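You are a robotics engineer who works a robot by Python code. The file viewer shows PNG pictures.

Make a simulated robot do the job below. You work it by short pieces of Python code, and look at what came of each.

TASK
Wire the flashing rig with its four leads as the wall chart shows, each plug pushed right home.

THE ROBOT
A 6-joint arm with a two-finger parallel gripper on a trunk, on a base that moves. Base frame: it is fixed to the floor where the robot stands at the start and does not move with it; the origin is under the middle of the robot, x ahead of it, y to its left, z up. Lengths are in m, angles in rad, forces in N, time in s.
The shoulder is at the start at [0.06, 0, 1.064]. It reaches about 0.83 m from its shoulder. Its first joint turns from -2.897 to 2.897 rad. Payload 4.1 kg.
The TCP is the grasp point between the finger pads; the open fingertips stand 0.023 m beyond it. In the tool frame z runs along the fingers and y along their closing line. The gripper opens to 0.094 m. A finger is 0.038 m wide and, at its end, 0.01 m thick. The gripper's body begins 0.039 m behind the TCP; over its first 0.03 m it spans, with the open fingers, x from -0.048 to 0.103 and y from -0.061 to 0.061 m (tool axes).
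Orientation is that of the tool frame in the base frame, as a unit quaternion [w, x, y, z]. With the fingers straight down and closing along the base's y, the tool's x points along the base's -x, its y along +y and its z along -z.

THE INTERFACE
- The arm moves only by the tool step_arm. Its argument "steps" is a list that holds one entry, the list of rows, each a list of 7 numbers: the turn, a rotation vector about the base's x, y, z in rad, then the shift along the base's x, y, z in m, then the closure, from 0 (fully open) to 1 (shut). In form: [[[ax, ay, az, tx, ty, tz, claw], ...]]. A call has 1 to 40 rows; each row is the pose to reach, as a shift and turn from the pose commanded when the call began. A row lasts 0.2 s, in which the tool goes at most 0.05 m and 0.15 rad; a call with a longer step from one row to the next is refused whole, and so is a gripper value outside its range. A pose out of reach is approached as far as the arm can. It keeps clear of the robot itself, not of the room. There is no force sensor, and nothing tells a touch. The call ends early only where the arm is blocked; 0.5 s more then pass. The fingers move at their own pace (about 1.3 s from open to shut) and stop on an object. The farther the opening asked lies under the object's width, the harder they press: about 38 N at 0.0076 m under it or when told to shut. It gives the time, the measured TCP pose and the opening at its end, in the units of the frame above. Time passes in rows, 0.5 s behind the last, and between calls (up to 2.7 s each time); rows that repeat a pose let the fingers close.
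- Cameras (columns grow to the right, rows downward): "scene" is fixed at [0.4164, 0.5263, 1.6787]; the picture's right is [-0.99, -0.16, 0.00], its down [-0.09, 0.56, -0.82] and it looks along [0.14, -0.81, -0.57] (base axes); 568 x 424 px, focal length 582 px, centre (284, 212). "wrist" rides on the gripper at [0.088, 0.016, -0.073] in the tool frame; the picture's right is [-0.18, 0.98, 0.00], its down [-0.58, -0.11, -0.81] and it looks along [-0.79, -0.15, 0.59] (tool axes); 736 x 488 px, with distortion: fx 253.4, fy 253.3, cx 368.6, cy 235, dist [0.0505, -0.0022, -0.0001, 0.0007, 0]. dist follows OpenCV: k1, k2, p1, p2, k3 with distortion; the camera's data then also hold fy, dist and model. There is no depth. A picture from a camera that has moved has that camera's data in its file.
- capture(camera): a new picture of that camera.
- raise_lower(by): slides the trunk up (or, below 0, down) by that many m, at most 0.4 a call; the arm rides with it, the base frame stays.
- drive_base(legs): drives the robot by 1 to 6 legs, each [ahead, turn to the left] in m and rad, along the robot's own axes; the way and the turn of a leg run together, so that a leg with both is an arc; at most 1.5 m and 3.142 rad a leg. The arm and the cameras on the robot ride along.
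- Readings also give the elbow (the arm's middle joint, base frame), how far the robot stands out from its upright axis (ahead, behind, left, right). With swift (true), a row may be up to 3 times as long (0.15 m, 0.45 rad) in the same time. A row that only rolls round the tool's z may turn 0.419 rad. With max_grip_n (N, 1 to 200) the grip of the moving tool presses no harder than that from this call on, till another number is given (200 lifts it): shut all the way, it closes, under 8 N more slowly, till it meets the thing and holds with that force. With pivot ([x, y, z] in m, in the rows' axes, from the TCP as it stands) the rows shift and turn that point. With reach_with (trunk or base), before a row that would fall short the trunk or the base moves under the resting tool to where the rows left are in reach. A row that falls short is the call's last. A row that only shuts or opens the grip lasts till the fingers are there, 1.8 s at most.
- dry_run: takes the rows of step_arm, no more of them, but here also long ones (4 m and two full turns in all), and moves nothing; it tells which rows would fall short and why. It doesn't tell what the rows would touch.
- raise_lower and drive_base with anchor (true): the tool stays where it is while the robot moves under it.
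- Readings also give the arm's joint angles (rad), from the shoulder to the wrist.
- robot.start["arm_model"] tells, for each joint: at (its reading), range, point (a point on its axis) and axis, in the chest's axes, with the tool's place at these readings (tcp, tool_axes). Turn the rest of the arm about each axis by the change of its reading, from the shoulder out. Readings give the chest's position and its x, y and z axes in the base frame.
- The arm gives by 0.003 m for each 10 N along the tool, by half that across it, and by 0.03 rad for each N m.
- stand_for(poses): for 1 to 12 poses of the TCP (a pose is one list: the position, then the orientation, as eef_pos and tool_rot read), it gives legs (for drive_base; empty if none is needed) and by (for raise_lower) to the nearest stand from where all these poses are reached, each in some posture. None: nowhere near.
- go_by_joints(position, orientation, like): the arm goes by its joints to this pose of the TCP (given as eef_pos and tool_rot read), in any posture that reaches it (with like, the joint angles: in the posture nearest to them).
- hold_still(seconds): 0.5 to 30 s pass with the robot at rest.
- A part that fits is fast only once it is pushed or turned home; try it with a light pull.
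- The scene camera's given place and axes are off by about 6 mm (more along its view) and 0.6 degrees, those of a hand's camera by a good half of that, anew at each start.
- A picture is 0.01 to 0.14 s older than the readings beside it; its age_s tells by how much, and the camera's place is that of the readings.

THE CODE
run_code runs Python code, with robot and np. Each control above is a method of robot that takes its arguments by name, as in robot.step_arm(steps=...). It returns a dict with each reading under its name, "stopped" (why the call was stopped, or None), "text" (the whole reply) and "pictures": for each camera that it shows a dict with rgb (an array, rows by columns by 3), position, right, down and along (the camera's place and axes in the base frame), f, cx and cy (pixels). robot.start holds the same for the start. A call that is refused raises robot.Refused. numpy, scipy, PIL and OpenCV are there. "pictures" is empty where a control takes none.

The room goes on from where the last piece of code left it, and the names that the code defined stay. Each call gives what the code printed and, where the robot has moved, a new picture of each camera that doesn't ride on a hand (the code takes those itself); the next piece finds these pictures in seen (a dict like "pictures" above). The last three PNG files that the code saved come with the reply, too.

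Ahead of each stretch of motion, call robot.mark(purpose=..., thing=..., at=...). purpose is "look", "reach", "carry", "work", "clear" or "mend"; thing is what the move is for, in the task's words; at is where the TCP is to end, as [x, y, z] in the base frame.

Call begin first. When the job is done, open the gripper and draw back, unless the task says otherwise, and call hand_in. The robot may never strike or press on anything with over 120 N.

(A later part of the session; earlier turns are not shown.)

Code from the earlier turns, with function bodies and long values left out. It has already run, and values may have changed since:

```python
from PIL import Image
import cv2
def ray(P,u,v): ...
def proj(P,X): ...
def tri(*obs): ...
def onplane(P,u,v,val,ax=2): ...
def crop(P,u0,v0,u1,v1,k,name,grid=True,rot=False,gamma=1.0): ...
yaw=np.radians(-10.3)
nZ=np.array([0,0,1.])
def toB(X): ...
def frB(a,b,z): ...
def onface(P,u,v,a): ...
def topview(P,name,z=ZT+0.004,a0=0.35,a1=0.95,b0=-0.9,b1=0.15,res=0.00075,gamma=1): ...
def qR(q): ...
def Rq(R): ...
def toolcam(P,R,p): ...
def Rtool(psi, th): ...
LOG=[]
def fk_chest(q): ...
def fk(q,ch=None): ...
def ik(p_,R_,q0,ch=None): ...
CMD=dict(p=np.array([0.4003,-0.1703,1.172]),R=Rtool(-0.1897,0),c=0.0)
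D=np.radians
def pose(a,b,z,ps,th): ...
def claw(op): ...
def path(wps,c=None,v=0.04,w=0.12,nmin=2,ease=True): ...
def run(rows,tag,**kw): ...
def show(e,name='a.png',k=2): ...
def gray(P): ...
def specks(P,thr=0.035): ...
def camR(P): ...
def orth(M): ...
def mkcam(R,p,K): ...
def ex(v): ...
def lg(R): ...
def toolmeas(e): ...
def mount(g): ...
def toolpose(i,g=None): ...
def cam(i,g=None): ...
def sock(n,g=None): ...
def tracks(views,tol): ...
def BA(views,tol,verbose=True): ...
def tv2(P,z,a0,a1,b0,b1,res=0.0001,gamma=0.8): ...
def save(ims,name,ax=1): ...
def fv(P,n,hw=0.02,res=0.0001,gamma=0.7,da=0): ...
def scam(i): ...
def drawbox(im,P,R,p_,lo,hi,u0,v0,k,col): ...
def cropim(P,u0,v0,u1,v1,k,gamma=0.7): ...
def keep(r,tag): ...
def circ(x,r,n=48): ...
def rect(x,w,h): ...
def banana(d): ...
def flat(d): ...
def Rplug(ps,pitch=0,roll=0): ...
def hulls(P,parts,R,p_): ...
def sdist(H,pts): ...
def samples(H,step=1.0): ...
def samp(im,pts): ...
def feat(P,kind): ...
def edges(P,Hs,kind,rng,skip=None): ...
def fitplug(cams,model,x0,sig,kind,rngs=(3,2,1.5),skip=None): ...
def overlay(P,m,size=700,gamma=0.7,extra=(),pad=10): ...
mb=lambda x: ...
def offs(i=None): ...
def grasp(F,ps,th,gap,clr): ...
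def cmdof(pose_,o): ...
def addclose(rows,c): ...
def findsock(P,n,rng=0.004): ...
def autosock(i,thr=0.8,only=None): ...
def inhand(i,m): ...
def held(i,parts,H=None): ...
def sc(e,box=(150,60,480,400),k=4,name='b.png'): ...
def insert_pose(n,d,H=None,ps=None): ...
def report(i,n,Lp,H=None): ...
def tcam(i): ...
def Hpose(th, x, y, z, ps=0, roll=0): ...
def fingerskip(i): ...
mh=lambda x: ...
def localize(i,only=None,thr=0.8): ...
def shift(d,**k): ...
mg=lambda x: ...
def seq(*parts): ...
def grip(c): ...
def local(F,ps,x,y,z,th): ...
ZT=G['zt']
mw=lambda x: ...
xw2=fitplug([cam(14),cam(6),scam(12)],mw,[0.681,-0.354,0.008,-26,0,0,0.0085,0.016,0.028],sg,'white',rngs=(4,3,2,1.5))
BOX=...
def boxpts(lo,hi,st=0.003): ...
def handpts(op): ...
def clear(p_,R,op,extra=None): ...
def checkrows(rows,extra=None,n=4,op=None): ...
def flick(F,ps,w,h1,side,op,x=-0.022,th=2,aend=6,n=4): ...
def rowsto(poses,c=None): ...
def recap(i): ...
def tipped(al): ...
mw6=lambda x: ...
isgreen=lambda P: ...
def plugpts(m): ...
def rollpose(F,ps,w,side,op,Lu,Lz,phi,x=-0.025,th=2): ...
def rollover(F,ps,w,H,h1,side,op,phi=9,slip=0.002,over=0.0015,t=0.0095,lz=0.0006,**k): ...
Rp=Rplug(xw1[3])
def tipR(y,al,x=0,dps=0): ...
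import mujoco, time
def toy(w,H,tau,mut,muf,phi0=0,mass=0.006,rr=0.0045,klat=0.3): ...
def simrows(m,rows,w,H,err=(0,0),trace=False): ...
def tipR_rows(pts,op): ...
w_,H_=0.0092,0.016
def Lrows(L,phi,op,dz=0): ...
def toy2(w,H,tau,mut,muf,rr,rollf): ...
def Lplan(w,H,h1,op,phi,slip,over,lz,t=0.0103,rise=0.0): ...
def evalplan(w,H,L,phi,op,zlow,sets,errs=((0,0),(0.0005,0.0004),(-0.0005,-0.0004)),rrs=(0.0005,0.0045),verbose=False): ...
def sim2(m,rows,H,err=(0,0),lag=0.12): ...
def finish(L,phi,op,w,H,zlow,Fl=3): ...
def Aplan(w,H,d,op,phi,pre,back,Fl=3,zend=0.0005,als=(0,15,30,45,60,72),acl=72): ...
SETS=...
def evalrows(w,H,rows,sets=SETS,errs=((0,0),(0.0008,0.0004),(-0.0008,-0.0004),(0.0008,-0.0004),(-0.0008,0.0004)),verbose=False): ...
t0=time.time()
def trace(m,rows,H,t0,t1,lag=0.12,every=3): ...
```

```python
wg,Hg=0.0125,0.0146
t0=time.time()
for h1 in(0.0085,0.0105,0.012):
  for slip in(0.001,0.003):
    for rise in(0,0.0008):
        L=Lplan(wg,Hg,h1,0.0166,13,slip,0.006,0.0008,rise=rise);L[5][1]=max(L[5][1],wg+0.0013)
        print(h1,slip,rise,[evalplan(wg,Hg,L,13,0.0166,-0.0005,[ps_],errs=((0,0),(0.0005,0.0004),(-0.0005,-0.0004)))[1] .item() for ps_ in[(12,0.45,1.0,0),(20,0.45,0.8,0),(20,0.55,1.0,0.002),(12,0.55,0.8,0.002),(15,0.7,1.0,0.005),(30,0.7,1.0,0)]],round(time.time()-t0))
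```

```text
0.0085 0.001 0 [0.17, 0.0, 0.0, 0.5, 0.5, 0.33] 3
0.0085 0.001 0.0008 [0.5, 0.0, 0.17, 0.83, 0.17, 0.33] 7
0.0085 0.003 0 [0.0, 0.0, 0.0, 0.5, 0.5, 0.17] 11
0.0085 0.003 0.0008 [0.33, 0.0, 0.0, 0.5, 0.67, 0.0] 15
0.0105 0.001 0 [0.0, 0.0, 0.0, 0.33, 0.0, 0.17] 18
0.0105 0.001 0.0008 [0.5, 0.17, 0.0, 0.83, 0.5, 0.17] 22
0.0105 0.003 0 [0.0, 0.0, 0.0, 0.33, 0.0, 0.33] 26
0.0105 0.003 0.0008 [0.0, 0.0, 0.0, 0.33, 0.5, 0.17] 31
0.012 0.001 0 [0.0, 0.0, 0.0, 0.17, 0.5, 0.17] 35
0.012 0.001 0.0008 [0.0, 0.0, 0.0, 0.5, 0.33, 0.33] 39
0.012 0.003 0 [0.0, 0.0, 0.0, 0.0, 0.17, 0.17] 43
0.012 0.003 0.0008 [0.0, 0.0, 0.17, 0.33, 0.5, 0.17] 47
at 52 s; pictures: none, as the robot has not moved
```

```python
L=Lplan(wg,Hg,0.0105,0.0166,13,0.001,0.006,0.0008,rise=0.0008);L[5][1]=max(L[5][1],wg+0.0013)
print(np.round(1000*np.array(L),1).tolist())
rows=Lrows([L[0]]+L,13,0.0166)+finish(L,13,0.0166,wg,Hg,-0.0005)
for ps_ in[(12,0.45,1.0,0),(20,0.45,0.8,0),(20,0.55,1.0,0.002),(12,0.55,0.8,0.002),(15,0.7,1.0,0.005),(30,0.7,1.0,0)]:
    for rr in(0.0005,0.0045):
        a=sim2(toy2(wg,Hg,*ps_[:3],rr,ps_[3]),rows,Hg);print(ps_,rr,np.round(a[:,0]).astype(int).tolist(),np.round(a[[5,10],1]))
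```

```text
[[-25.5, 7.7], [-22.5, 8.2], [-17.8, 12.2], [-12.4, 14.5], [-7.0, 14.5], [-1.9, 13.8], [6.5, 13.3], [14.8, 13.3], [23.2, 13.3]]
(12, 0.45, 1.0, 0) 0.0005 [0, 0, 3, 14, 13, 0, 0, 0, 0, 0, 0, 0, -13, -2, -1, -2, 0] [11. 37.]
(12, 0.45, 1.0, 0) 0.0045 [0, 0, 3, 19, 36, 54, 73, 84, 77, 87, 90, 89, 90, 90, 90, 90, 90] [ 9. 20.]
(20, 0.45, 0.8, 0) 0.0005 [0, 0, 3, 11, 1, 0, 0, 0, 0, 0, 0, 0, -13, -2, -1, -1, 0] [ 9. 36.]
(20, 0.45, 0.8, 0) 0.0045 [0, 0, 3, 18, 34, 52, 71, 84, 65, 0, 0, 0, 0, -1, -1, 0, 0] [ 9. 19.]
(20, 0.55, 1.0, 0.002) 0.0005 [0, 0, 3, 9, 10, 0, 0, 0, 0, 0, 0, 0, -12, -2, -1, -2, 0] [10. 36.]
(20, 0.55, 1.0, 0.002) 0.0045 [0, 0, 2, 11, 12, 14, 16, 43, 73, 82, 83, 84, 78, 90, 90, 90, 76] [13. 30.]
(12, 0.55, 0.8, 0.002) 0.0005 [0, 0, 3, 9, 26, 46, 67, 81, 87, 84, 88, 88, 90, 90, 90, 90, 90] [12. 20.]
(12, 0.55, 0.8, 0.002) 0.0045 [0, 0, 2, 16, 34, 53, 72, 84, 79, 88, 90, 90, 90, 90, 90, 90, 90] [ 9. 20.]
(15, 0.7, 1.0, 0.005) 0.0005 [0, 0, 3, 8, 21, 41, 64, 99, 85, 87, 87, 71, 72, 90, 90, 90, 90] [13. 22.]
(15, 0.7, 1.0, 0.005) 0.0045 [0, 0, 1, 7, 9, 11, 12, 14, 16, 20, 23, 23, 13, 1, 0, -1, 0] [12. 38.]
(30, 0.7, 1.0, 0) 0.0005 [0, 0, 3, 15, 34, 52, 71, 75, 69, 70, 73, 74, 69, 88, 89, 89, 76] [11. 36.]
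(30, 0.7, 1.0, 0) 0.0045 [0, 0, 3, 20, 37, 55, 71, 83, 70, 0, 0, 0, 0, 0, -1, 0, 0] [ 9. 19.]
at 52 s; pictures: none, as the robot has not moved
```

```python
def Bplan(w,H,d,phi,a1,pre,gap=0.0025,Fl=3,zend=-0.0005,fin=0.0):
    arc=lambda a:np.array([H*np.sin(D(a))-d*np.cos(D(a)),H*np.cos(D(a))+d*np.sin(D(a))-pre])
    e_=np.array([np.cos(D(phi)),np.sin(D(phi))]);Dp=np.array([-w*np.cos(D(a1)),w*np.sin(D(a1))]);need=(arc(a1)+[0,pre]-Dp)@e_;op=need+gap
    L=[(-d,H+0.003),arc(0),arc(0)]+[arc(a) for a in np.linspace(0,a1,4)[1:]]
    rows=Lrows(L,phi,op);rows+=[rows[-1]];r1=Lrows([L[-1]],phi,need)[0]
    rows+=[(r1[0],r1[1],phi,need-0.0005,0.3,Fl),(r1[0],r1[1],phi,0.005,0.2,Fl)]
    u=r1[0]+fin
    return rows+[(u,zend,0,0.005,0.8,Fl),(u,zend,0,0.005,0.2,Fl),(u,zend,0,0.005,0.2),(u,zend+0.03,0,0.005,0.3)]
def evalrows(w,H,rows,sets=SETS,errs=((0,0),(0.0007,0.0004),(-0.0007,-0.0004),(0.0007,-0.0004),(-0.0007,0.0004)),verbose=False):
    ok=[];mid=[]
    for j,ps_ in enumerate(sets):
        for k,er in enumerate(errs):
            m=toy2(w,H,*ps_[:3],(0.0005,0.0045)[(j+k)%2],ps_[3])
            a=sim2(m,rows,H,er);rel=a[-1,0]+a[-1,6];good=abs(rel-90)<3 and a[-1,2]>15;ok.append(good);mid.append(a[-5,0]>25)
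            if verbose and not good:print('   ',ps_,er,np.round(a[:,0]).astype(int).tolist(),round(a[-1,2]))
    return round(float(np.mean(mid)),2),round(float(np.mean(ok)),2)
t0=time.time()
for d in(0.003,0.0045):
  for phi,a1 in((22,38),(27,38),(22,44),(27,44)):
    print(d,phi,a1,'green',evalrows(wg,Hg,Bplan(wg,Hg,d,phi,a1,0.0008)),'white',evalrows(w_,H_,Bplan(w_,H_,d,phi,a1+3,0.0008)),round(time.time()-t0))
```

```text
0.003 22 38 green (0.77, 0.66) white (0.51, 0.29) 6
0.003 27 38 green (0.6, 0.51) white (0.51, 0.46) 12
0.003 22 44 green (0.71, 0.69) white (0.49, 0.49) 18
0.003 27 44 green (0.31, 0.37) white (0.34, 0.34) 24
0.0045 22 38 green (0.66, 0.6) white (0.51, 0.26) 30
0.0045 27 38 green (0.69, 0.57) white (0.57, 0.4) 35
0.0045 22 44 green (0.71, 0.66) white (0.46, 0.29) 40
0.0045 27 44 green (0.74, 0.69) white (0.54, 0.51) 46
at 52 s; pictures: none, as the robot has not moved
```

```python
ZTIP=0.0226
def edgepose(F,ps,side,op,y,z,phi,x=-0.025,th=0,xe=-0.0145):
    """tool pose with the inner tip edge of the finger on `side` at lateral y (plug frame, +left) and height z; phi>0 puts the other finger lower"""
    Rp=Rplug(ps);R=ex(Rp[:,0]*D(phi)*side)@Rtool(yaw+D(ps),D(th))
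    Lw=np.r_[F[:2],ZT]+Rp[:,0]*xe+Rp[:,1]*y+nZ*z
    return Lw-R@np.array([-(xe-x)+0.023*np.tan(D(th)),side*op/2,ZTIP]),R
o=offs(17);F2=mw(xw2)[2];op=0.062
ep=lambda y,z:cmdof(edgepose(F2,xw2[3],-1,op,y,z,2,x=-0.025),o)
up=(CMD['p']+nZ*0.015+Rp[:,1]*0.003,CMD['R'])
rows=seq(lambda:path([up],v=0.01,nmin=2),lambda:path([ep(0.0048,0.023)],c=claw(op),v=0.01,nmin=4),lambda:rowsto([ep(0.0048,0.019),ep(0.0048,0.0148),ep(0.0048,0.0148)]),lambda:path([ep(-0.038,0.0148)],v=0.012),lambda:rowsto([ep(-0.038,0.021),ep(-0.036,0.028)]))
checkrows(rows)
robot.mark(purpose='mend',thing='white lead: part its two plugs, pushed together by the failed roll',at=[float(x) for x in CMD['p']+rows[-1,3:6]])
e=run(rows,'part');localize(19,['TEST','PHONE','DATA']);show(e)
```

```text
clearance mm [(('fingers', 'bench'), 7.5), (('rail', 'flash'), 24.9), (('block', 'dock'), 29.3), (('block', 'flash'), 37.6)]
19 part rows 18 t 55.6 stopped None cmd [ 0.6571 -0.3455  0.8503] err mm [-1.   0.5 -0.9] rot mrad [-0.3  1.6  3.1] open 0.0624 trunk [-0.494, 0.096]
loc 19 specks 10 ['PHONE'] corr [-0.1 -1.   0.3  0.3 -0.4  0. ] med px 0.11
at 56 s; pictures: scene, a.png
```

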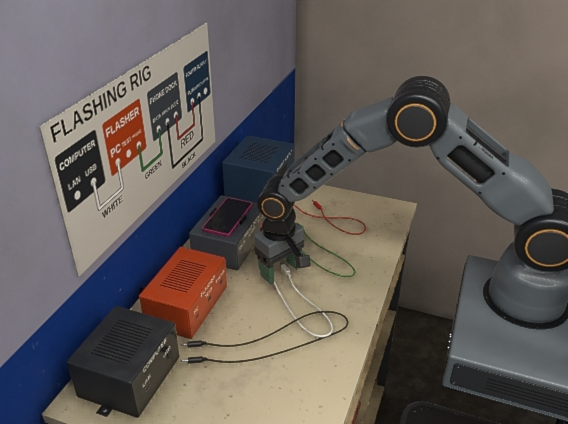

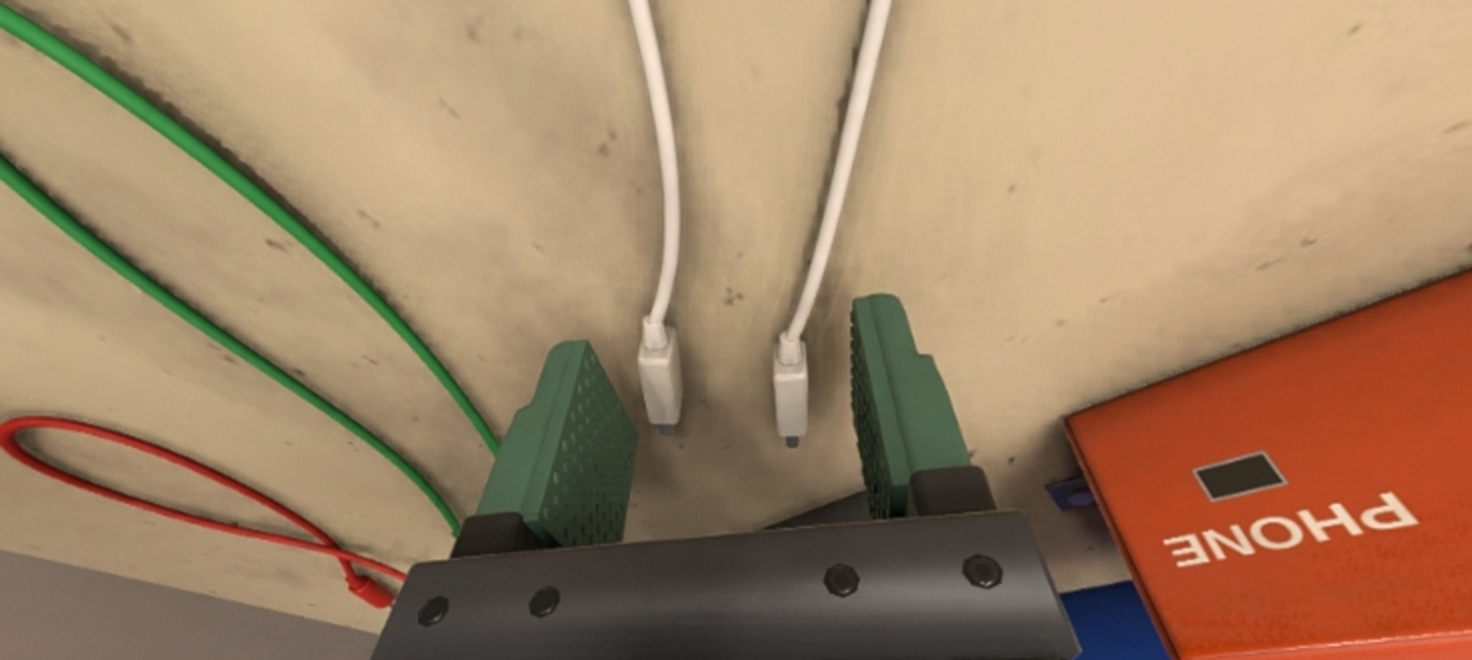

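```python
P=cam(19)
def guess(P,uvf,uvr,z):
    a=onplane(P,*uvf,ZT+z);b=onplane(P,*uvr,ZT+z);d=toB(a-b);return toB(a)[0],toB(a)[1],np.degrees(np.arctan2(d[1],d[0]))
g1_=guess(P,(396,217.5),(395,186.5),0.016);g2_=guess(P,(331.5,211.5),(327,178.5),0.016);print(g1_,g2_)
xw1=fitplug([P],mw6,[g1_[0],g1_[1],0.008,g1_[2],0,0],[.002,.003,.0001,5,.5,1],'white',rngs=(3,2,1.5))
xw2n=fitplug([P],mw6,[g2_[0],g2_[1],0.008,g2_[2],0,0],[.002,.003,.0001,5,.5,1],'white',rngs=(3,2,1.5))
save([overlay(P,mw6(xw1),600,1),overlay(P,mw6(xw2n),600,1)],'a.png')
print('w2 moved',1000*Rplug(xw2[3]).T@(mw6(xw2n)[2]-F2),' w2 from w1',1000*Rplug(xw1[3]).T@(mw6(xw2n)[2]-mw6(xw1)[2]))
```

```text
(np.float64(0.6970201144962342), np.float64(-0.3542441625496578), np.float64(-34.85534490025332)) (np.float64(0.6657387948025466), np.float64(-0.38391815215173686), np.float64(-42.82521855820659))
fit [  0.6966  -0.3541   0.0081 -34.9177  -4.2512   0.2875] n [94] med px 0.27
fit [  0.6659  -0.3842   0.008  -41.4987   0.1794   0.832 ] n [83] med px 0.16
w2 moved [  2.2193 -33.5447  -1.4249]  w2 from w1 [ -7.8885 -42.3147  -0.0997]
at 56 s; pictures: a.png
```

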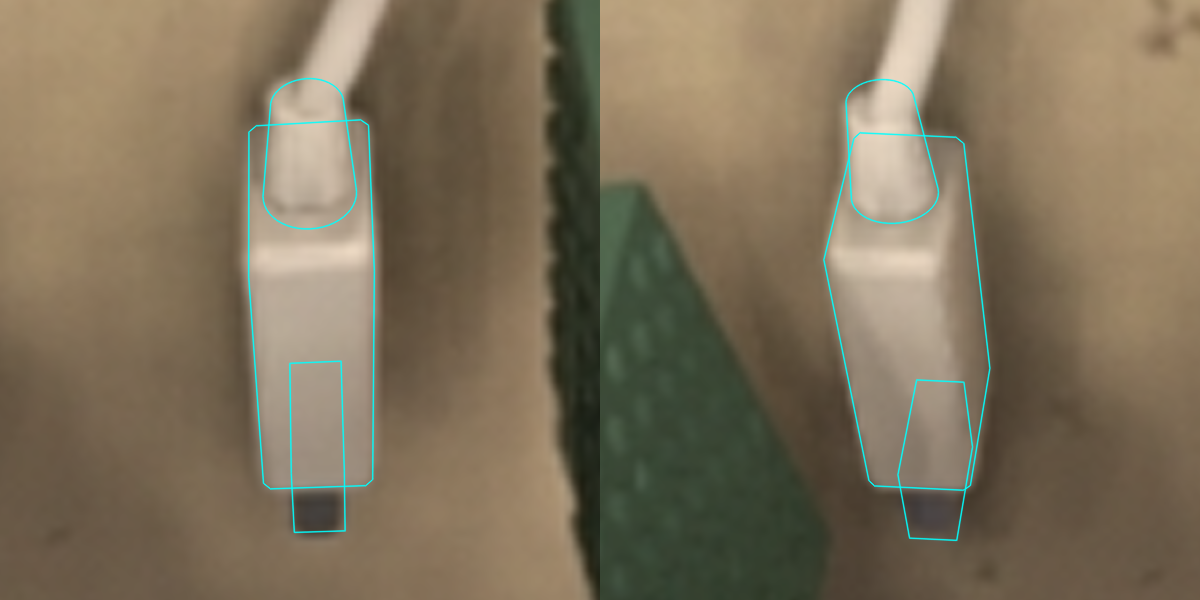

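```python
o=offs(19);Fw=mw6(xw1)[2];psw=xw1[3];op=0.0174;phi=13
kw=dict(x=-0.026,th=1,xe=-0.02)
def Lpose(F,ps,w,side,op,u,z,phi,**k): return edgepose(F,ps,side,op,side*(w/2+u),z,phi,**k)
L=Lplan(w_,H_,0.011,op,phi,0.002,0.006,0.0008,rise=0.0003);L[5][1]=max(L[5][1],w_+0.0013)
print(np.round(1000*np.array(L),1).tolist())
lp=lambda u,z,op_=op,ph=phi:cmdof(Lpose(Fw,psw,w_,+1,op_,u,z,ph,**kw),o)
u0=L[0][0]-0.001
rows=seq(lambda:path([lp(u0,0.023,0.002,6)],c=claw(0.002),v=0.008,nmin=4),
 lambda:np.r_[np.zeros(6),claw(0.002)],
 lambda:rowsto([lp(u0,0.016,0.002,8),lp(u0-0.001,0.010,0.002,11),lp(u0-0.001,L[0][1]+0.0005)]),
 lambda:rowsto([lp(u0-0.001,L[0][1])],claw(op)),lambda:np.r_[np.zeros(6),claw(op)],
 lambda:rowsto([lp(*l) for l in L]))
checkrows(rows[6:]);print(len(rows))
robot.mark(purpose='work',thing='white lead, first plug: roll it flat and catch it between the fingers',at=[float(x) for x in CMD['p']+rows[-1,3:6]])
e=run(rows,'roll w1 L');localize(20,['TEST','PHONE']);show(e)
save([cropim(cam(20),300,130,410,240,8,0.8)],'b.png')
```

```text
[[-22.2, 8.2], [-19.2, 8.7], [-13.9, 11.3], [-8.5, 12.3], [-3.8, 11.6], [0.4, 10.5], [8.6, 10.0], [16.8, 10.0], [25.0, 10.0]]
clearance mm [(('fingers', 'bench'), 2.2), (('rail', 'flash'), 30.8), (('block', 'dock'), 31.5), (('rail', 'dock'), 45.4)]
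19
20 roll w1 L rows 19 t 60.8 stopped None cmd [ 0.6844 -0.3265  0.8317] err mm [-0.2 -1.2  0.1] rot mrad [-2.8 -1.9  1.2] open 0.0169 trunk [-0.494, 0.096]
loc 20 specks 13 ['PHONE'] corr [ 1.4 -1.6 -0.1 -0.6  1.  -0.5] med px 0.08
at 61 s; pictures: scene, a.png, b.png
```

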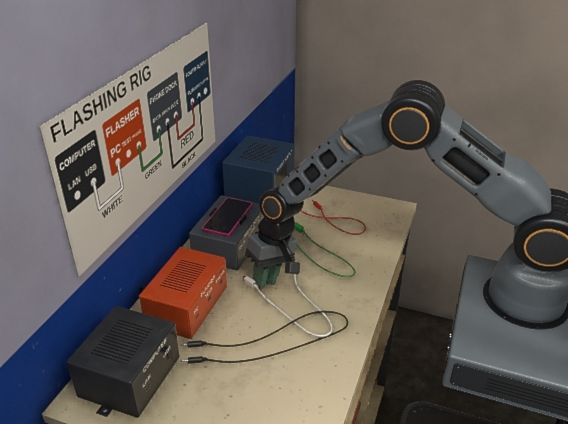

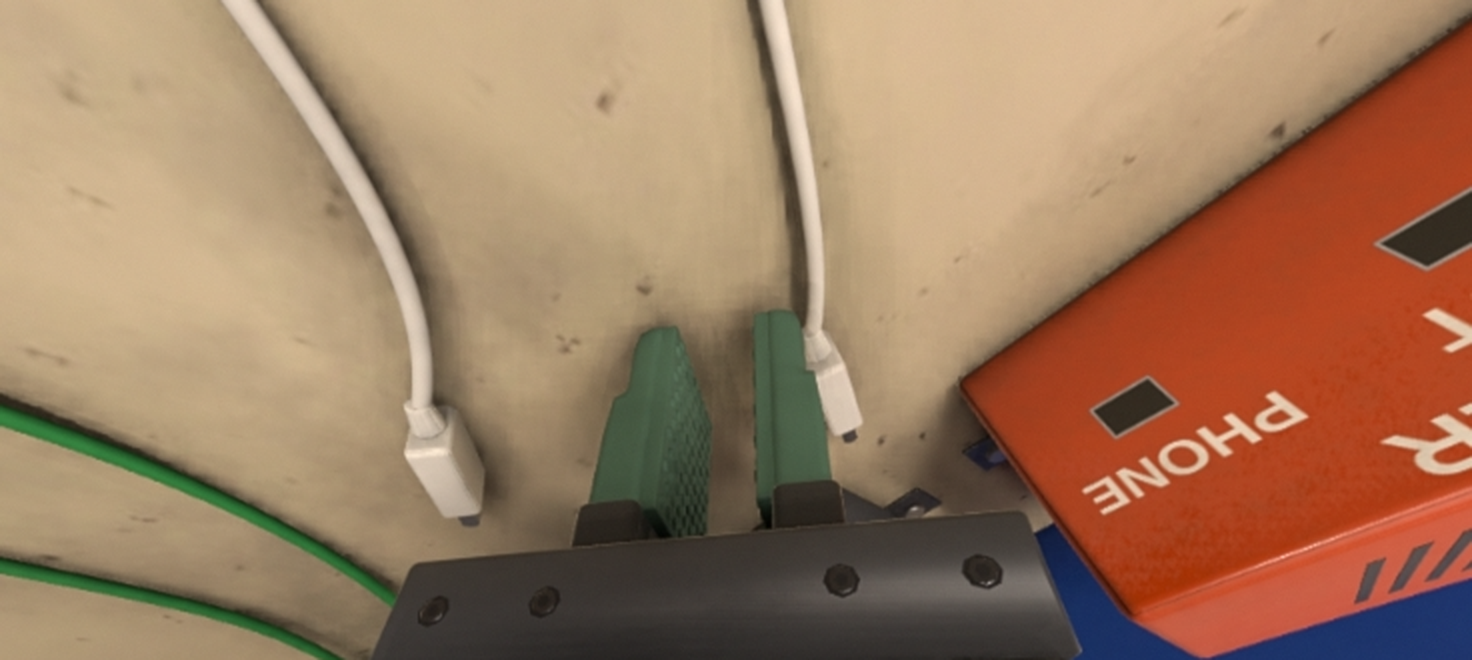

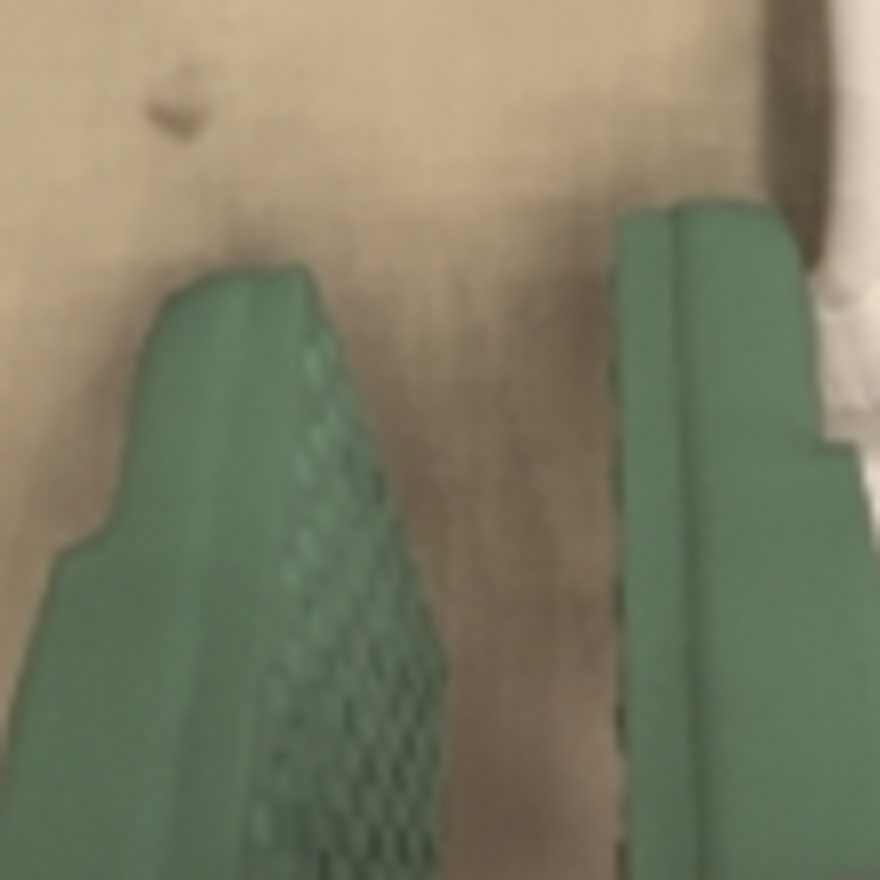

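```python
import time
show(LOG[20]); sc(LOG[20])
```

```text
at 61 s; pictures: a.png, b.png
```

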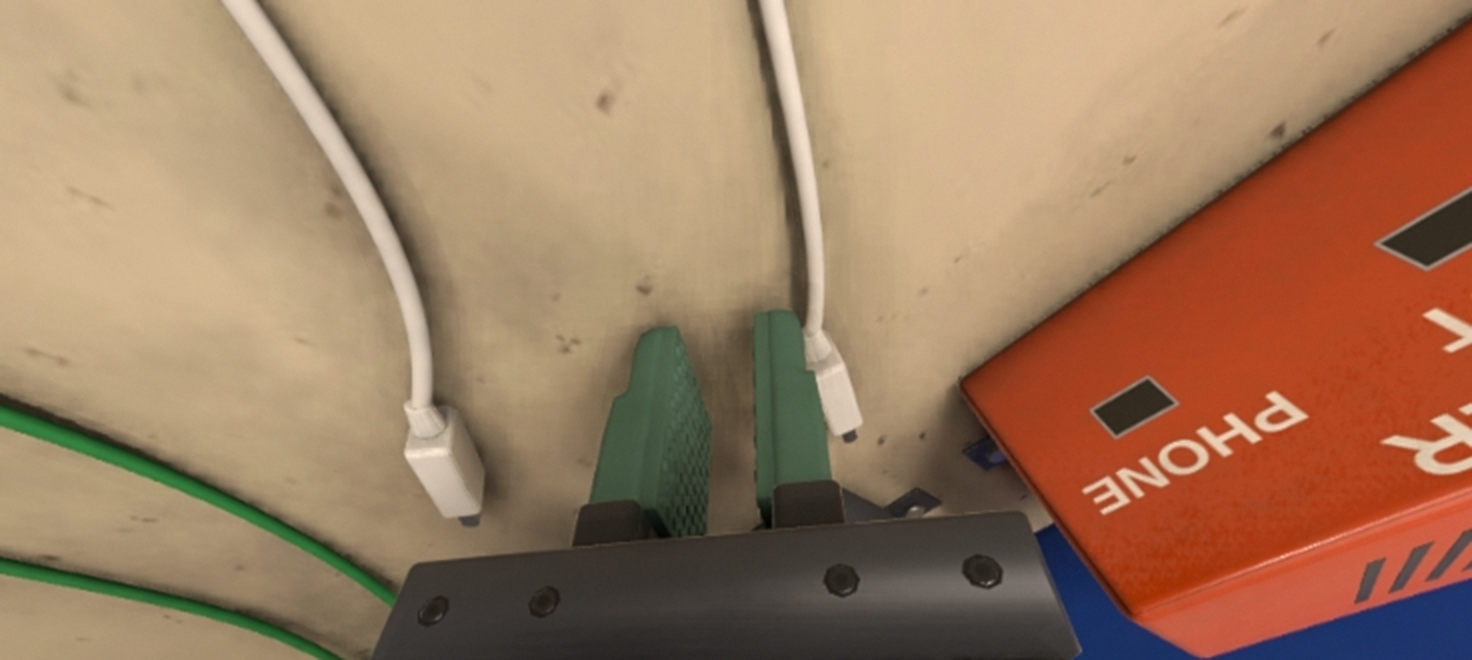

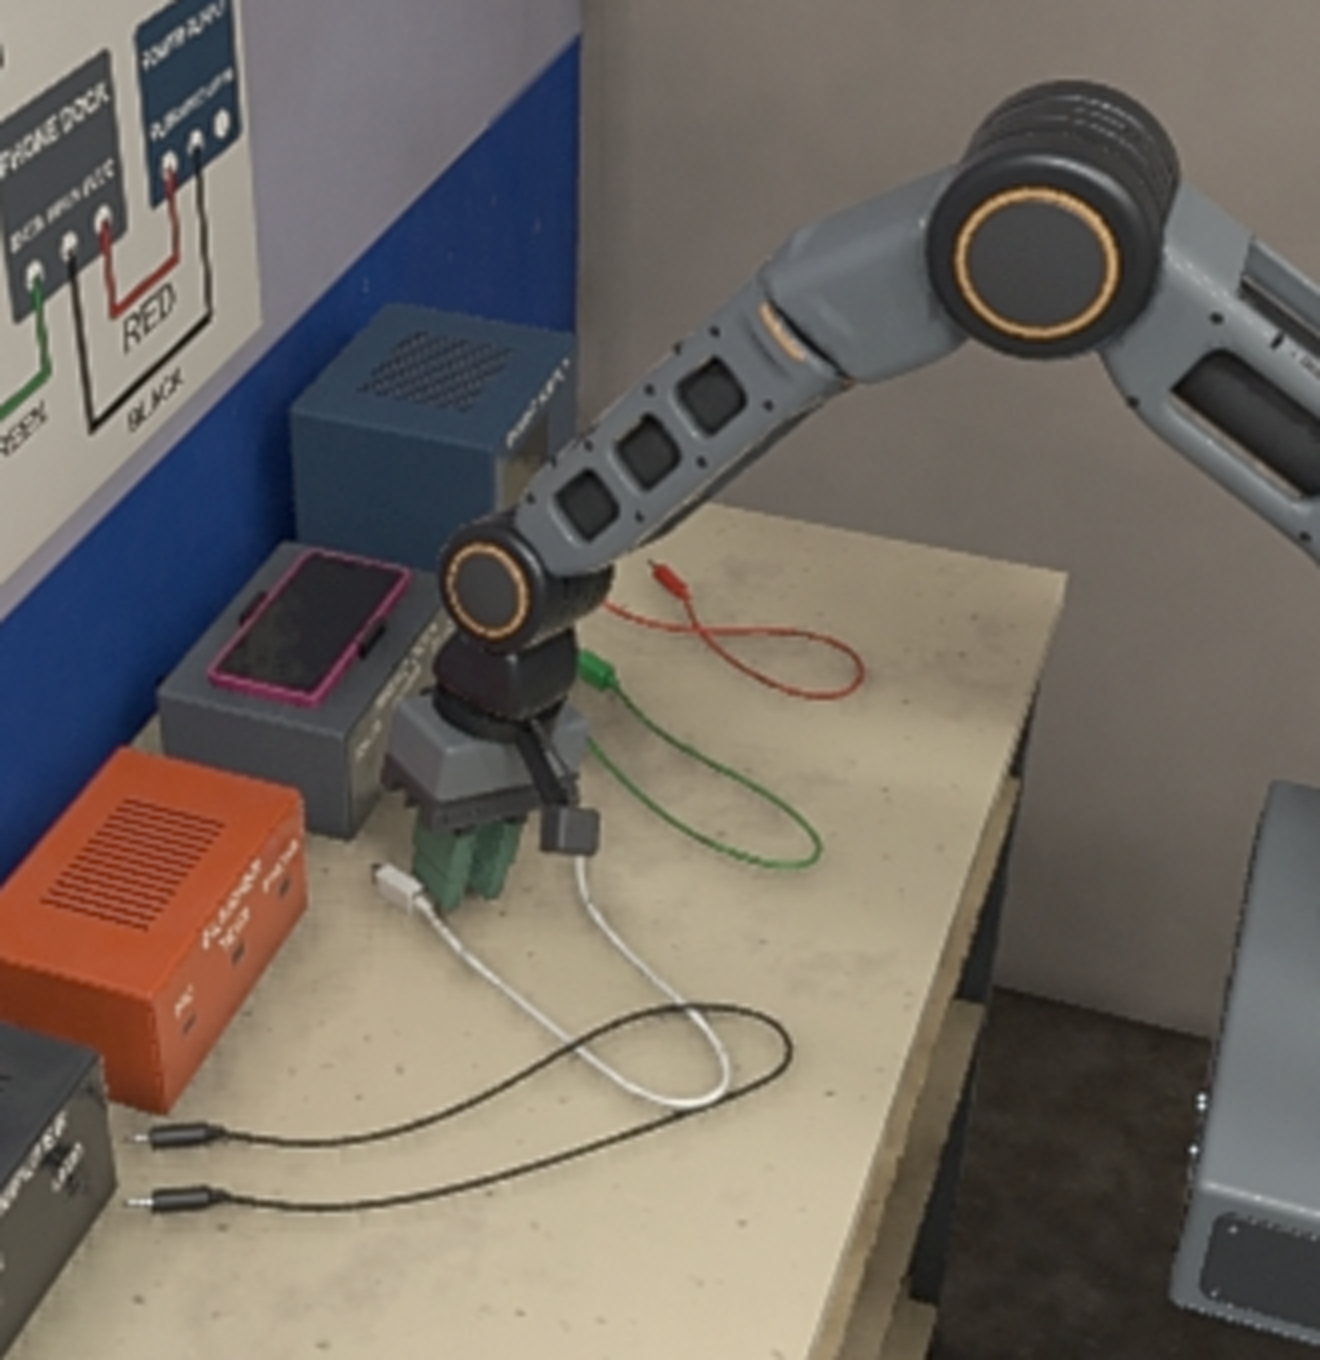

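```python
print(SETS); print(BOX); print(w_,H_,wg,Hg)
P=cam(20)
crop(P,385,150,445,230,10,'a.png'); crop(P,185,190,255,275,10,'b.png')
```

```text
[(12, 0.4, 1.0, 0), (20, 0.45, 0.8, 0), (20, 0.55, 1.0, 0.002), (30, 0.4, 0.8, 0.002), (15, 0.7, 1.0, 0.005), (40, 0.6, 1.4, 0.002), (20, 0.35, 0.65, 0)]
{'comp': (-0.0675, 0.0825, 0.901), 'flash': (-0.287, -0.117, 0.887), 'dock': (-0.512, -0.342, 0.883), 'ps': (-0.7275, -0.5675, 0.941)}
0.0092 0.016 0.0125 0.0146
at 61 s; pictures: a.png, b.png
```

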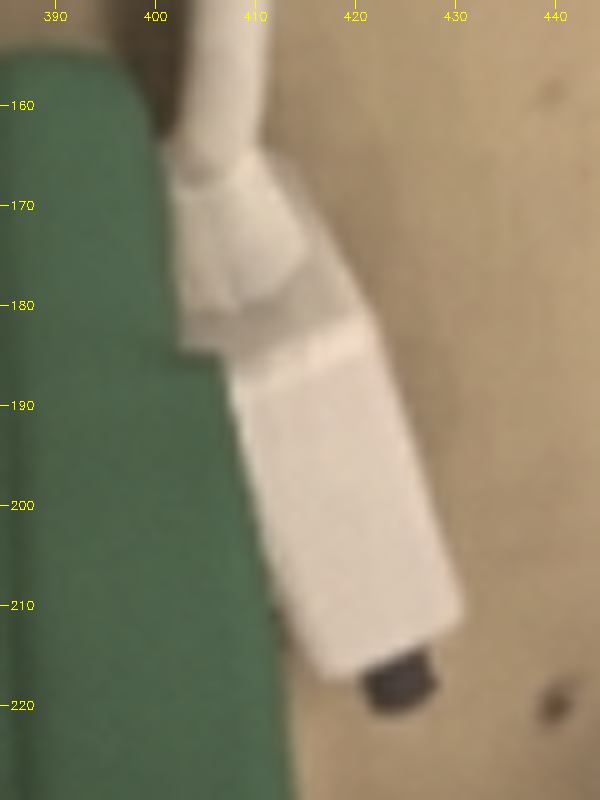

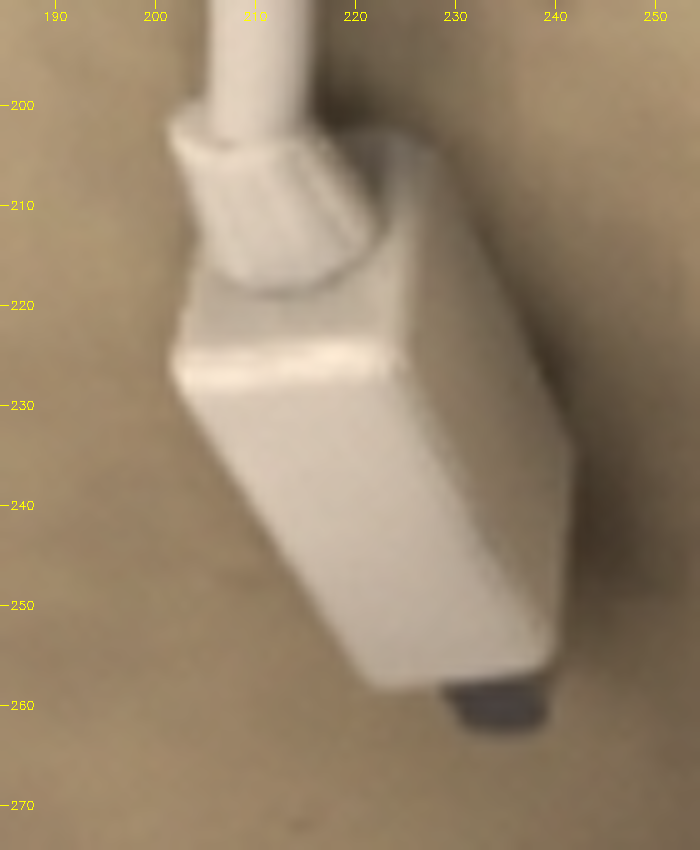

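```python
P=cam(20)
g_=guess(P,(423.5,213.5),(414,184.5),0.016);print(g_)
sk=lambda pts:(pts[:,0]<404+(pts[:,1]-185)*0.3+6)
xw1=fitplug([P],mw6,[g_[0],g_[1],0.008,g_[2],0,0],[0.003,0.003,0.0001,5,0.3,0.5],'white',skip=sk)
g2_=guess(P,(230.5,257),(213,226),0.016);print(g2_)
xw2=fitplug([P],mw6,[g2_[0],g2_[1],0.008,g2_[2],0,0],[0.003,0.003,0.0001,5,0.3,0.5],'white')
Image.fromarray(np.hstack([overlay(P,mw6(xw1)),overlay(P,mw6(xw2))])).save('a.png')
```

```text
(np.float64(0.7263712469558893), np.float64(-0.3135466121216338), np.float64(-24.268753081650587))
fit [  0.728   -0.3142   0.008  -23.3792   0.0181  -0.6628] n [49] med px 0.08
(np.float64(0.6518163695779094), np.float64(-0.3985794574459204), np.float64(-52.114525896878355))
fit [  0.6522  -0.399    0.0081 -51.4423  -0.04     1.7492] n [99] med px 0.13
at 61 s; pictures: a.png
```

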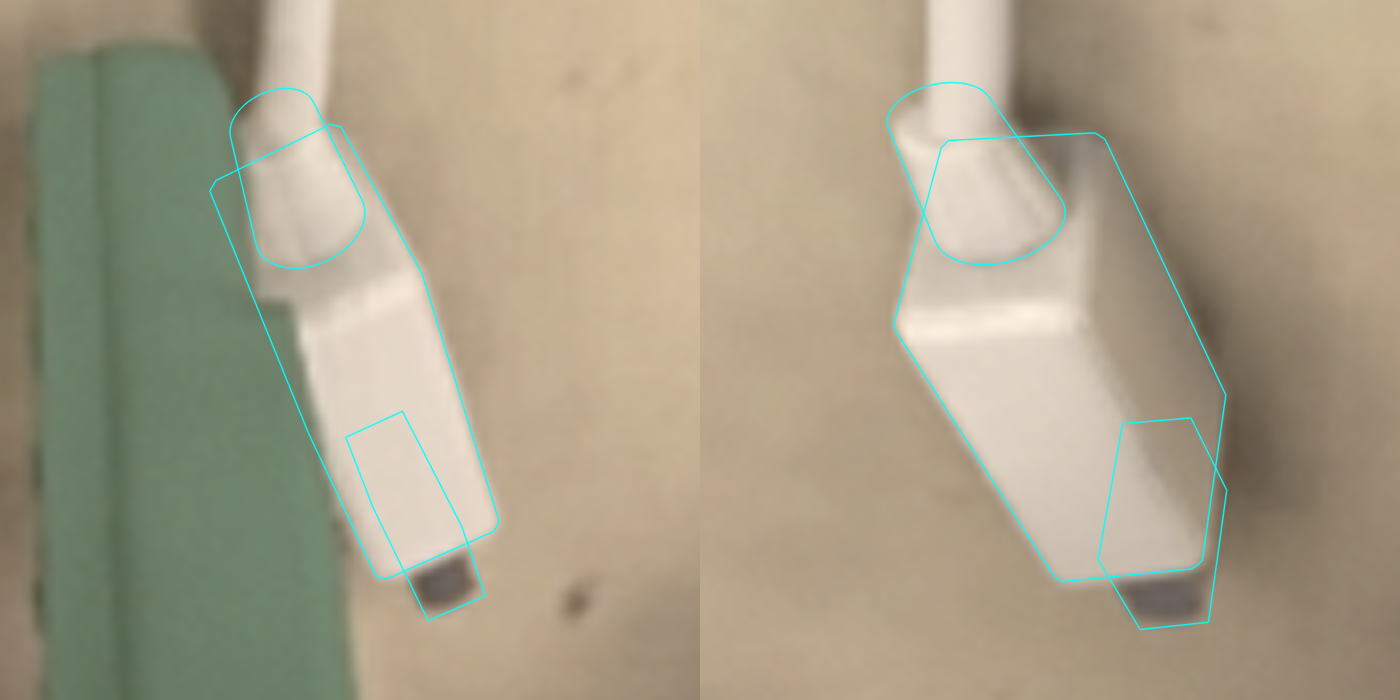

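```python
for i in range(12,21):
    e=LOG[i];c=e['cmd'];print(i,e.get('tag'),e['r']['time_s'],np.round(toB(c['p']),4),'op',e['r']['opening'],'err',np.round(1000*toB(np.array(e['r']['eef_pos'])-c['p']),1), 'tool z',np.round(toB(c['R'][:,2]),3))
ims=[cv2.resize((255*(LOG[i]['P']['rgb'][110:280,250:450]/255.)**0.8).astype(np.uint8),None,fx=2.4,fy=2.4,interpolation=cv2.INTER_CUBIC) for i in range(13,21)]
for k,im in enumerate(ims): cv2.putText(im,str(13+k),(5,25),0,0.9,(255,255,0),2)
Image.fromarray(np.vstack([np.hstack(ims[:4]),np.hstack(ims[4:])])).save('a.png')
```

```text
12 pull 40.6 [ 0.729  -0.5974  0.8626] op 0.0107 err [-0.2 -0.5 -0.5] tool z [ 0.385  0.003 -0.923]
13 release r2 41.7 [ 0.729  -0.5974  0.8626] op 0.0283 err [ 0.7 -0.8  0.6] tool z [ 0.385  0.003 -0.923]
14 pre w1 44.5 [ 0.6936 -0.312   0.8636] op 0.0297 err [-0.1  1.  -0.5] tool z [ 0.033 -0.013 -0.999]
15 flick w1 46.5 [ 0.7013 -0.2988  0.8383] op 0.0297 err [0.5 0.2 0.3] tool z [ 0.03  -0.013 -0.999]
16 flick w1 b 47.4 [ 0.7052 -0.2899  0.8355] op 0.0297 err [-0.7 -0.1  0.6] tool z [ 0.032 -0.015 -0.999]
17 flick w1 c 48.9 [ 0.6996 -0.3017  0.8426] op 0.0297 err [ 0.9  0.1 -0. ] tool z [ 0.034 -0.016 -0.999]
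18 roll w1 51.6 [ 0.6846 -0.3239  0.8314] op 0.0172 err [2.8 3.  7. ] tool z [-0.017 -0.167 -0.986]
19 part 55.6 [ 0.6571 -0.3455  0.8503] op 0.0624 err [-1.   0.5 -0.9] tool z [-0.015 -0.033 -0.999]
20 roll w1 L 60.8 [ 0.6844 -0.3265  0.8317] op 0.0169 err [-0.2 -1.2  0.1] tool z [ 0.144  0.174 -0.974]
at 61 s; pictures: a.png
```

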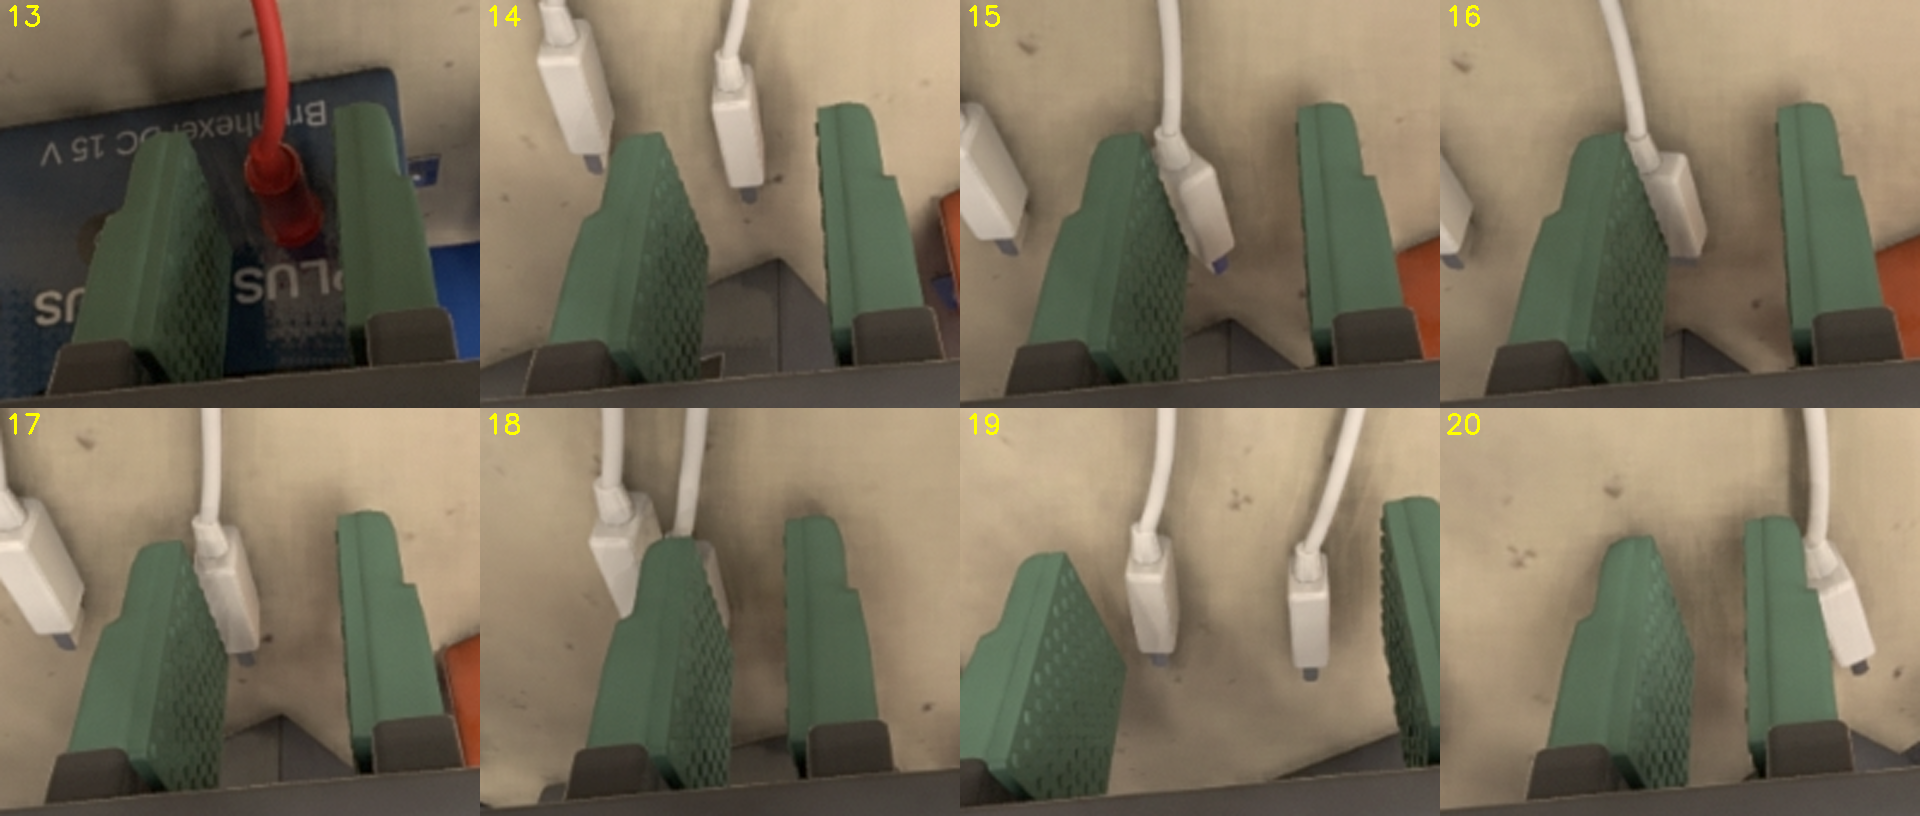

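```python
import itertools
SETS2=[(12,0.4,1.0,0),(20,0.45,0.8,0),(20,0.55,1.0,0.002),(30,0.4,0.8,0.002),(15,0.5,1.5,0.001),(40,0.6,1.4,0.002),(20,0.35,0.65,0),(12,0.3,1.0,0),(25,0.8,1.0,0)]
def B2(w,H,s,phi,op,z0,z1,u1,Fl=38):
    L=[(-s,H+0.003),(-s,z0),(-s,z0)]+[(-s+(u1+s)*t,z0+(z1-z0)*t) for t in(0.25,0.5,0.75,1,1,1,1)]
    rows=Lrows(L,phi,op);r=rows[-1]
    return rows+[(r[0],r[1],phi,0.005,0.4,Fl),(r[0],r[1]+0.02,phi,0.005,0.3,Fl),(r[0],r[1]+0.02,phi,0.005,0.2,Fl)]
ERRS=((0,0),(0.0007,0.0004),(-0.0007,-0.0004),(0.0007,-0.0004),(-0.0007,0.0004))
def ev(w,H,rows,sets=SETS2,errs=ERRS,verbose=False):
    out=[]
    for j,ps_ in enumerate(sets):
        for k,er in enumerate(errs):
            m=toy2(w,H,*ps_[:3],0.0045,ps_[3]);a=sim2(m,rows,H,er);rel=a[-1,0]+a[-1,6];good=rel>55 and a[-1,2]>15;out.append((good,good and abs(rel-90)<3,a[-4,0]>25))
            if verbose: print('   ',ps_,er,np.round(a[:,0]).astype(int).tolist(),'op',np.round(a[[-4,-1],5],1),'z',round(a[-1,2]),'rel',round(rel),'dz',np.round(a[[1,4,8],4],1))
    return np.round(np.mean(out,0),2)
t0=time.time()
print(ev(w_,H_,B2(w_,H_,0.004,28,0.0176,0.0140,0.0125,0.0105),errs=ERRS[:3],verbose=True),time.time()-t0)
```

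```text
(12, 0.4, 1.0, 0) (0, 0) [0, 0, 5, 17, 31, 35, 35, 35, 35, 29, 14, 0] op [17.7  5. ] z 8 rel 28 dz [1.3 2.1 1. ]
    (12, 0.4, 1.0, 0) (0.0007, 0.0004) [0, 0, 5, 17, 31, 41, 42, 42, 42, 43, 45, 46] op [17.6 16. ] z 27 rel 74 dz [1.  1.5 0. ]
    (12, 0.4, 1.0, 0) (-0.0007, -0.0004) [0, 0, 4, 17, 30, 44, 45, 45, 45, 47, 49, 51] op [17.6 15.8] z 27 rel 79 dz [1.7 2.7 0. ]
    (20, 0.45, 0.8, 0) (0, 0) [0, 0, 5, 17, 31, 35, 35, 35, 35, 27, 21, -2] op [17.8  5. ] z 8 rel 26 dz [1.3 2.1 1. ]
    (20, 0.45, 0.8, 0) (0.0007, 0.0004) [0, 0, 5, 17, 31, 40, 42, 42, 42, 43, 45, 46] op [17.6 16. ] z 27 rel 74 dz [1.  1.5 0. ]
    (20, 0.45, 0.8, 0) (-0.0007, -0.0004) [0, 0, 4, 17, 30, 40, 45, 45, 45, 47, 49, 51] op [17.6 15.8] z 27 rel 79 dz [1.7 2.7 0. ]
    (20, 0.55, 1.0, 0.002) (0, 0) [0, 0, 4, 16, 29, 42, 50, 43, 43, 44, 47, 48] op [17.7 16. ] z 27 rel 76 dz [ 1.3  2.1 -0. ]
    (20, 0.55, 1.0, 0.002) (0.0007, 0.0004) [0, 0, 5, 16, 29, 42, 42, 42, 42, 43, 45, 46] op [17.6 16. ] z 27 rel 74 dz [1.  1.5 0. ]
    (20, 0.55, 1.0, 0.002) (-0.0007, -0.0004) [0, 0, 4, 15, 29, 42, 51, 55, 55, 50, 52, 54] op [17.6 15.5] z 27 rel 82 dz [1.7 2.7 0.1]
    (30, 0.4, 0.8, 0.002) (0, 0) [0, 0, 4, 15, 28, 43, 43, 44, 44, 45, 47, 48] op [17.6 15.9] z 27 rel 76 dz [1.3 2.1 0. ]
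    (30, 0.4, 0.8, 0.002) (0.0007, 0.0004) [0, 0, 5, 16, 29, 41, 41, 42, 42, 42, 44, 45] op [17.6 16. ] z 27 rel 73 dz [1.  1.5 0.1]
    (30, 0.4, 0.8, 0.002) (-0.0007, -0.0004) [0, 0, 4, 15, 28, 41, 45, 45, 45, 46, 49, 50] op [17.6 15.9] z 27 rel 78 dz [1.7 2.7 0. ]
    (15, 0.5, 1.5, 0.001) (0, 0) [0, 0, 5, 17, 30, 44, 43, 43, 43, 44, 47, 48] op [17.6 15.9] z 27 rel 76 dz [1.3 2.1 0.1]
    (15, 0.5, 1.5, 0.001) (0.0007, 0.0004) [0, 0, 5, 17, 31, 44, 42, 42, 42, 43, 45, 46] op [17.6 16. ] z 27 rel 74 dz [1.  1.5 0. ]
    (15, 0.5, 1.5, 0.001) (-0.0007, -0.0004) [0, 0, 4, 16, 30, 44, 45, 45, 45, 47, 49, 51] op [17.6 15.8] z 27 rel 79 dz [1.7 2.7 0. ]
    (40, 0.6, 1.4, 0.002) (0, 0) [0, 0, 5, 16, 30, 43, 51, 43, 43, 44, 46, 48] op [17.7 16. ] z 27 rel 76 dz [ 1.3  2.2 -0. ]
    (40, 0.6, 1.4, 0.002) (0.0007, 0.0004) [0, 0, 5, 17, 30, 43, 40, 40, 40, 41, 43, 44] op [17.7 16.1] z 27 rel 72 dz [1.  1.6 0.2]
    (40, 0.6, 1.4, 0.002) (-0.0007, -0.0004) [0, 0, 4, 16, 29, 43, 51, 54, 56, 57, 58, 58] op [17.7 15.2] z 26 rel 86 dz [1.7 2.8 0.2]
    (20, 0.35, 0.65, 0) (0, 0) [0, 0, 5, 17, 31, 2, 0, 0, 0, -5, -25, -26] op [17.6  8.9] z 24 rel 2 dz [1.3 2.1 0. ]
    (20, 0.35, 0.65, 0) (0.0007, 0.0004) [0, 0, 5, 17, 31, 0, 0, 0, 0, -4, -24, -25] op [17.6  8.9] z 24 rel 3 dz [1.  1.5 0. ]
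    (20, 0.35, 0.65, 0) (-0.0007, -0.0004) [0, 0, 4, 17, 30, 44, 45, 45, 45, 47, 49, 51] op [17.6 15.8] z 27 rel 79 dz [1.7 2.7 0. ]
    (12, 0.3, 1.0, 0) (0, 0) [0, 0, 5, 17, 31, 0, 0, 0, 0, -2, -11, -15] op [17.6  9.9] z 25 rel 13 dz [1.3 2.1 0. ]
    (12, 0.3, 1.0, 0) (0.0007, 0.0004) [0, 0, 5, 17, 34, 0, 0, 0, 0, -1, -9, -12] op [17.6 10.2] z 25 rel 16 dz [1.  1.1 0. ]
    (12, 0.3, 1.0, 0) (-0.0007, -0.0004) [0, 0, 4, 17, 30, 44, 45, 45, 45, 47, 49, 51] op [17.6 15.8] z 27 rel 79 dz [1.7 2.7 0. ]
    (25, 0.8, 1.0, 0) (0, 0) [0, 0, 5, 17, 31, 44, 52, 44, 44, 45, 47, 49] op [17.7 16. ] z 27 rel 77 dz [ 1.3  2.1 -0. ]
    (25, 0.8, 1.0, 0) (0.0007, 0.0004) [0, 0, 5, 17, 31, 44, 41, 41, 41, 42, 44, 45] op [17.7 16.1] z 27 rel 73 dz [1.  1.5 0.1]
    (25, 0.8, 1.0, 0) (-0.0007, -0.0004) [0, 0, 4, 17, 30, 44, 52, 54, 54, 53, 55, 55] op [17.8 15.3] z 25 rel 83 dz [1.7 2.7 0.5]
[0.78 0.   0.85] 1.4405081272125244
at 61 s; pictures: none, as the robot has not moved
```

```python
import os
print(os.cpu_count())
rng=np.random.default_rng(1)
def mkset(w,H,n,seed):
    r=np.random.default_rng(seed);S=[]
    for k in range(n):
        ps_=(r.uniform(10,40),r.uniform(0.33,0.65),r.uniform(0.7,1.6),r.choice([0,0,0.001,0.002]))
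        S.append((toy2(w,H,*ps_[:3],0.0045,ps_[3]),(r.normal(0,0.0005),r.normal(0,0.0004)),r.normal(0,0.0003),ps_))
    return S
def B3(w,H,s,phi,op,z0,zm,z1,u1):
    um=0.0035
    L=[(-s,H+0.002),(-s,z0),(-s,z0),((um-s)/2,(z0+zm)/2),(um,zm),((um+u1)/2,(zm+z1)/2),(u1,z1),(u1,z1),(u1,z1),(u1,z1)]
    rows=Lrows(L,phi,op);r=rows[-1]
    return rows+[(r[0],r[1],phi,0.005,0.3),(r[0],r[1]+0.02,phi,0.005,0.2),(r[0],r[1]+0.02,phi,0.005,0.2)]
def ev3(S,H,rows,verbose=False):
    out=[]
    for m,er,eo,ps_ in S:
        rr=[tuple(r[:3])+(r[3]+eo,)+tuple(r[4:]) for r in rows];a=sim2(m,rr,H,er);rel=a[-1,0]+a[-1,6];good=rel>55 and a[-1,2]>15;out.append((good,rel if good else 0))
        if verbose and not good: print('   ',np.round(ps_,3),np.round(1000*np.r_[er,eo],1),np.round(a[:,0]).astype(int).tolist())
    o=np.array(out,float);return o[:,0].mean(),o[:,1].sum()/max(1,o[:,0].sum())
SW=mkset(w_,H_,24,0);RES=[]
t0=time.time()
while time.time()-t0<50:
    x=np.array([rng.uniform(.003,.006),rng.uniform(24,34),rng.uniform(.0172,.0186),rng.uniform(.0125,.0148),rng.uniform(.012,.0148),rng.uniform(.0110,.0135),rng.uniform(.008,.013)])
    RES.append((*ev3(SW,H_,B3(w_,H_,*x)),x))
RES.sort(key=lambda t:(-t[0],-t[1]))
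for r_ in RES[:15]: print(round(r_[0],2),round(r_[1]),np.round(r_[2]*[1e3,1,1e3,1e3,1e3,1e3,1e3],1))
print(len(RES))
```

```text
2
1.0 79 [ 4.3 30.9 17.4 13.4 12.1 11.2  9.1]
1.0 77 [ 3.4 31.2 17.6 12.8 12.1 11.4  9. ]
1.0 77 [ 3.6 33.1 17.2 13.2 14.8 11.7 12.2]
1.0 75 [ 3.4 31.3 17.5 13.4 12.6 13.1 10. ]
1.0 74 [ 3.2 28.9 17.5 12.8 13.4 13.   9.5]
1.0 74 [ 4.5 33.5 17.4 14.7 12.9 12.1 12.1]
1.0 73 [ 5.2 32.4 17.6 13.  13.8 13.  12.8]
0.96 80 [ 4.  29.4 17.5 14.8 12.7 11.6  8.4]
0.96 80 [ 5.3 29.3 17.4 14.7 13.1 11.7 12.2]
0.92 82 [ 5.6 28.2 17.3 14.6 13.7 11.3  8.6]
0.92 79 [ 4.2 29.5 17.2 14.2 13.5 11.8 11.9]
0.92 75 [ 4.9 33.5 17.7 14.2 12.2 11.4  9.4]
0.92 74 [ 3.2 33.6 18.  14.3 13.5 12.5  8.2]
0.92 68 [ 3.5 33.7 17.9 12.8 13.7 12.9 11.1]
0.88 80 [ 3.9 28.5 17.4 13.4 12.6 11.7 11.8]
47
at 61 s; pictures: none, as the robot has not moved
```

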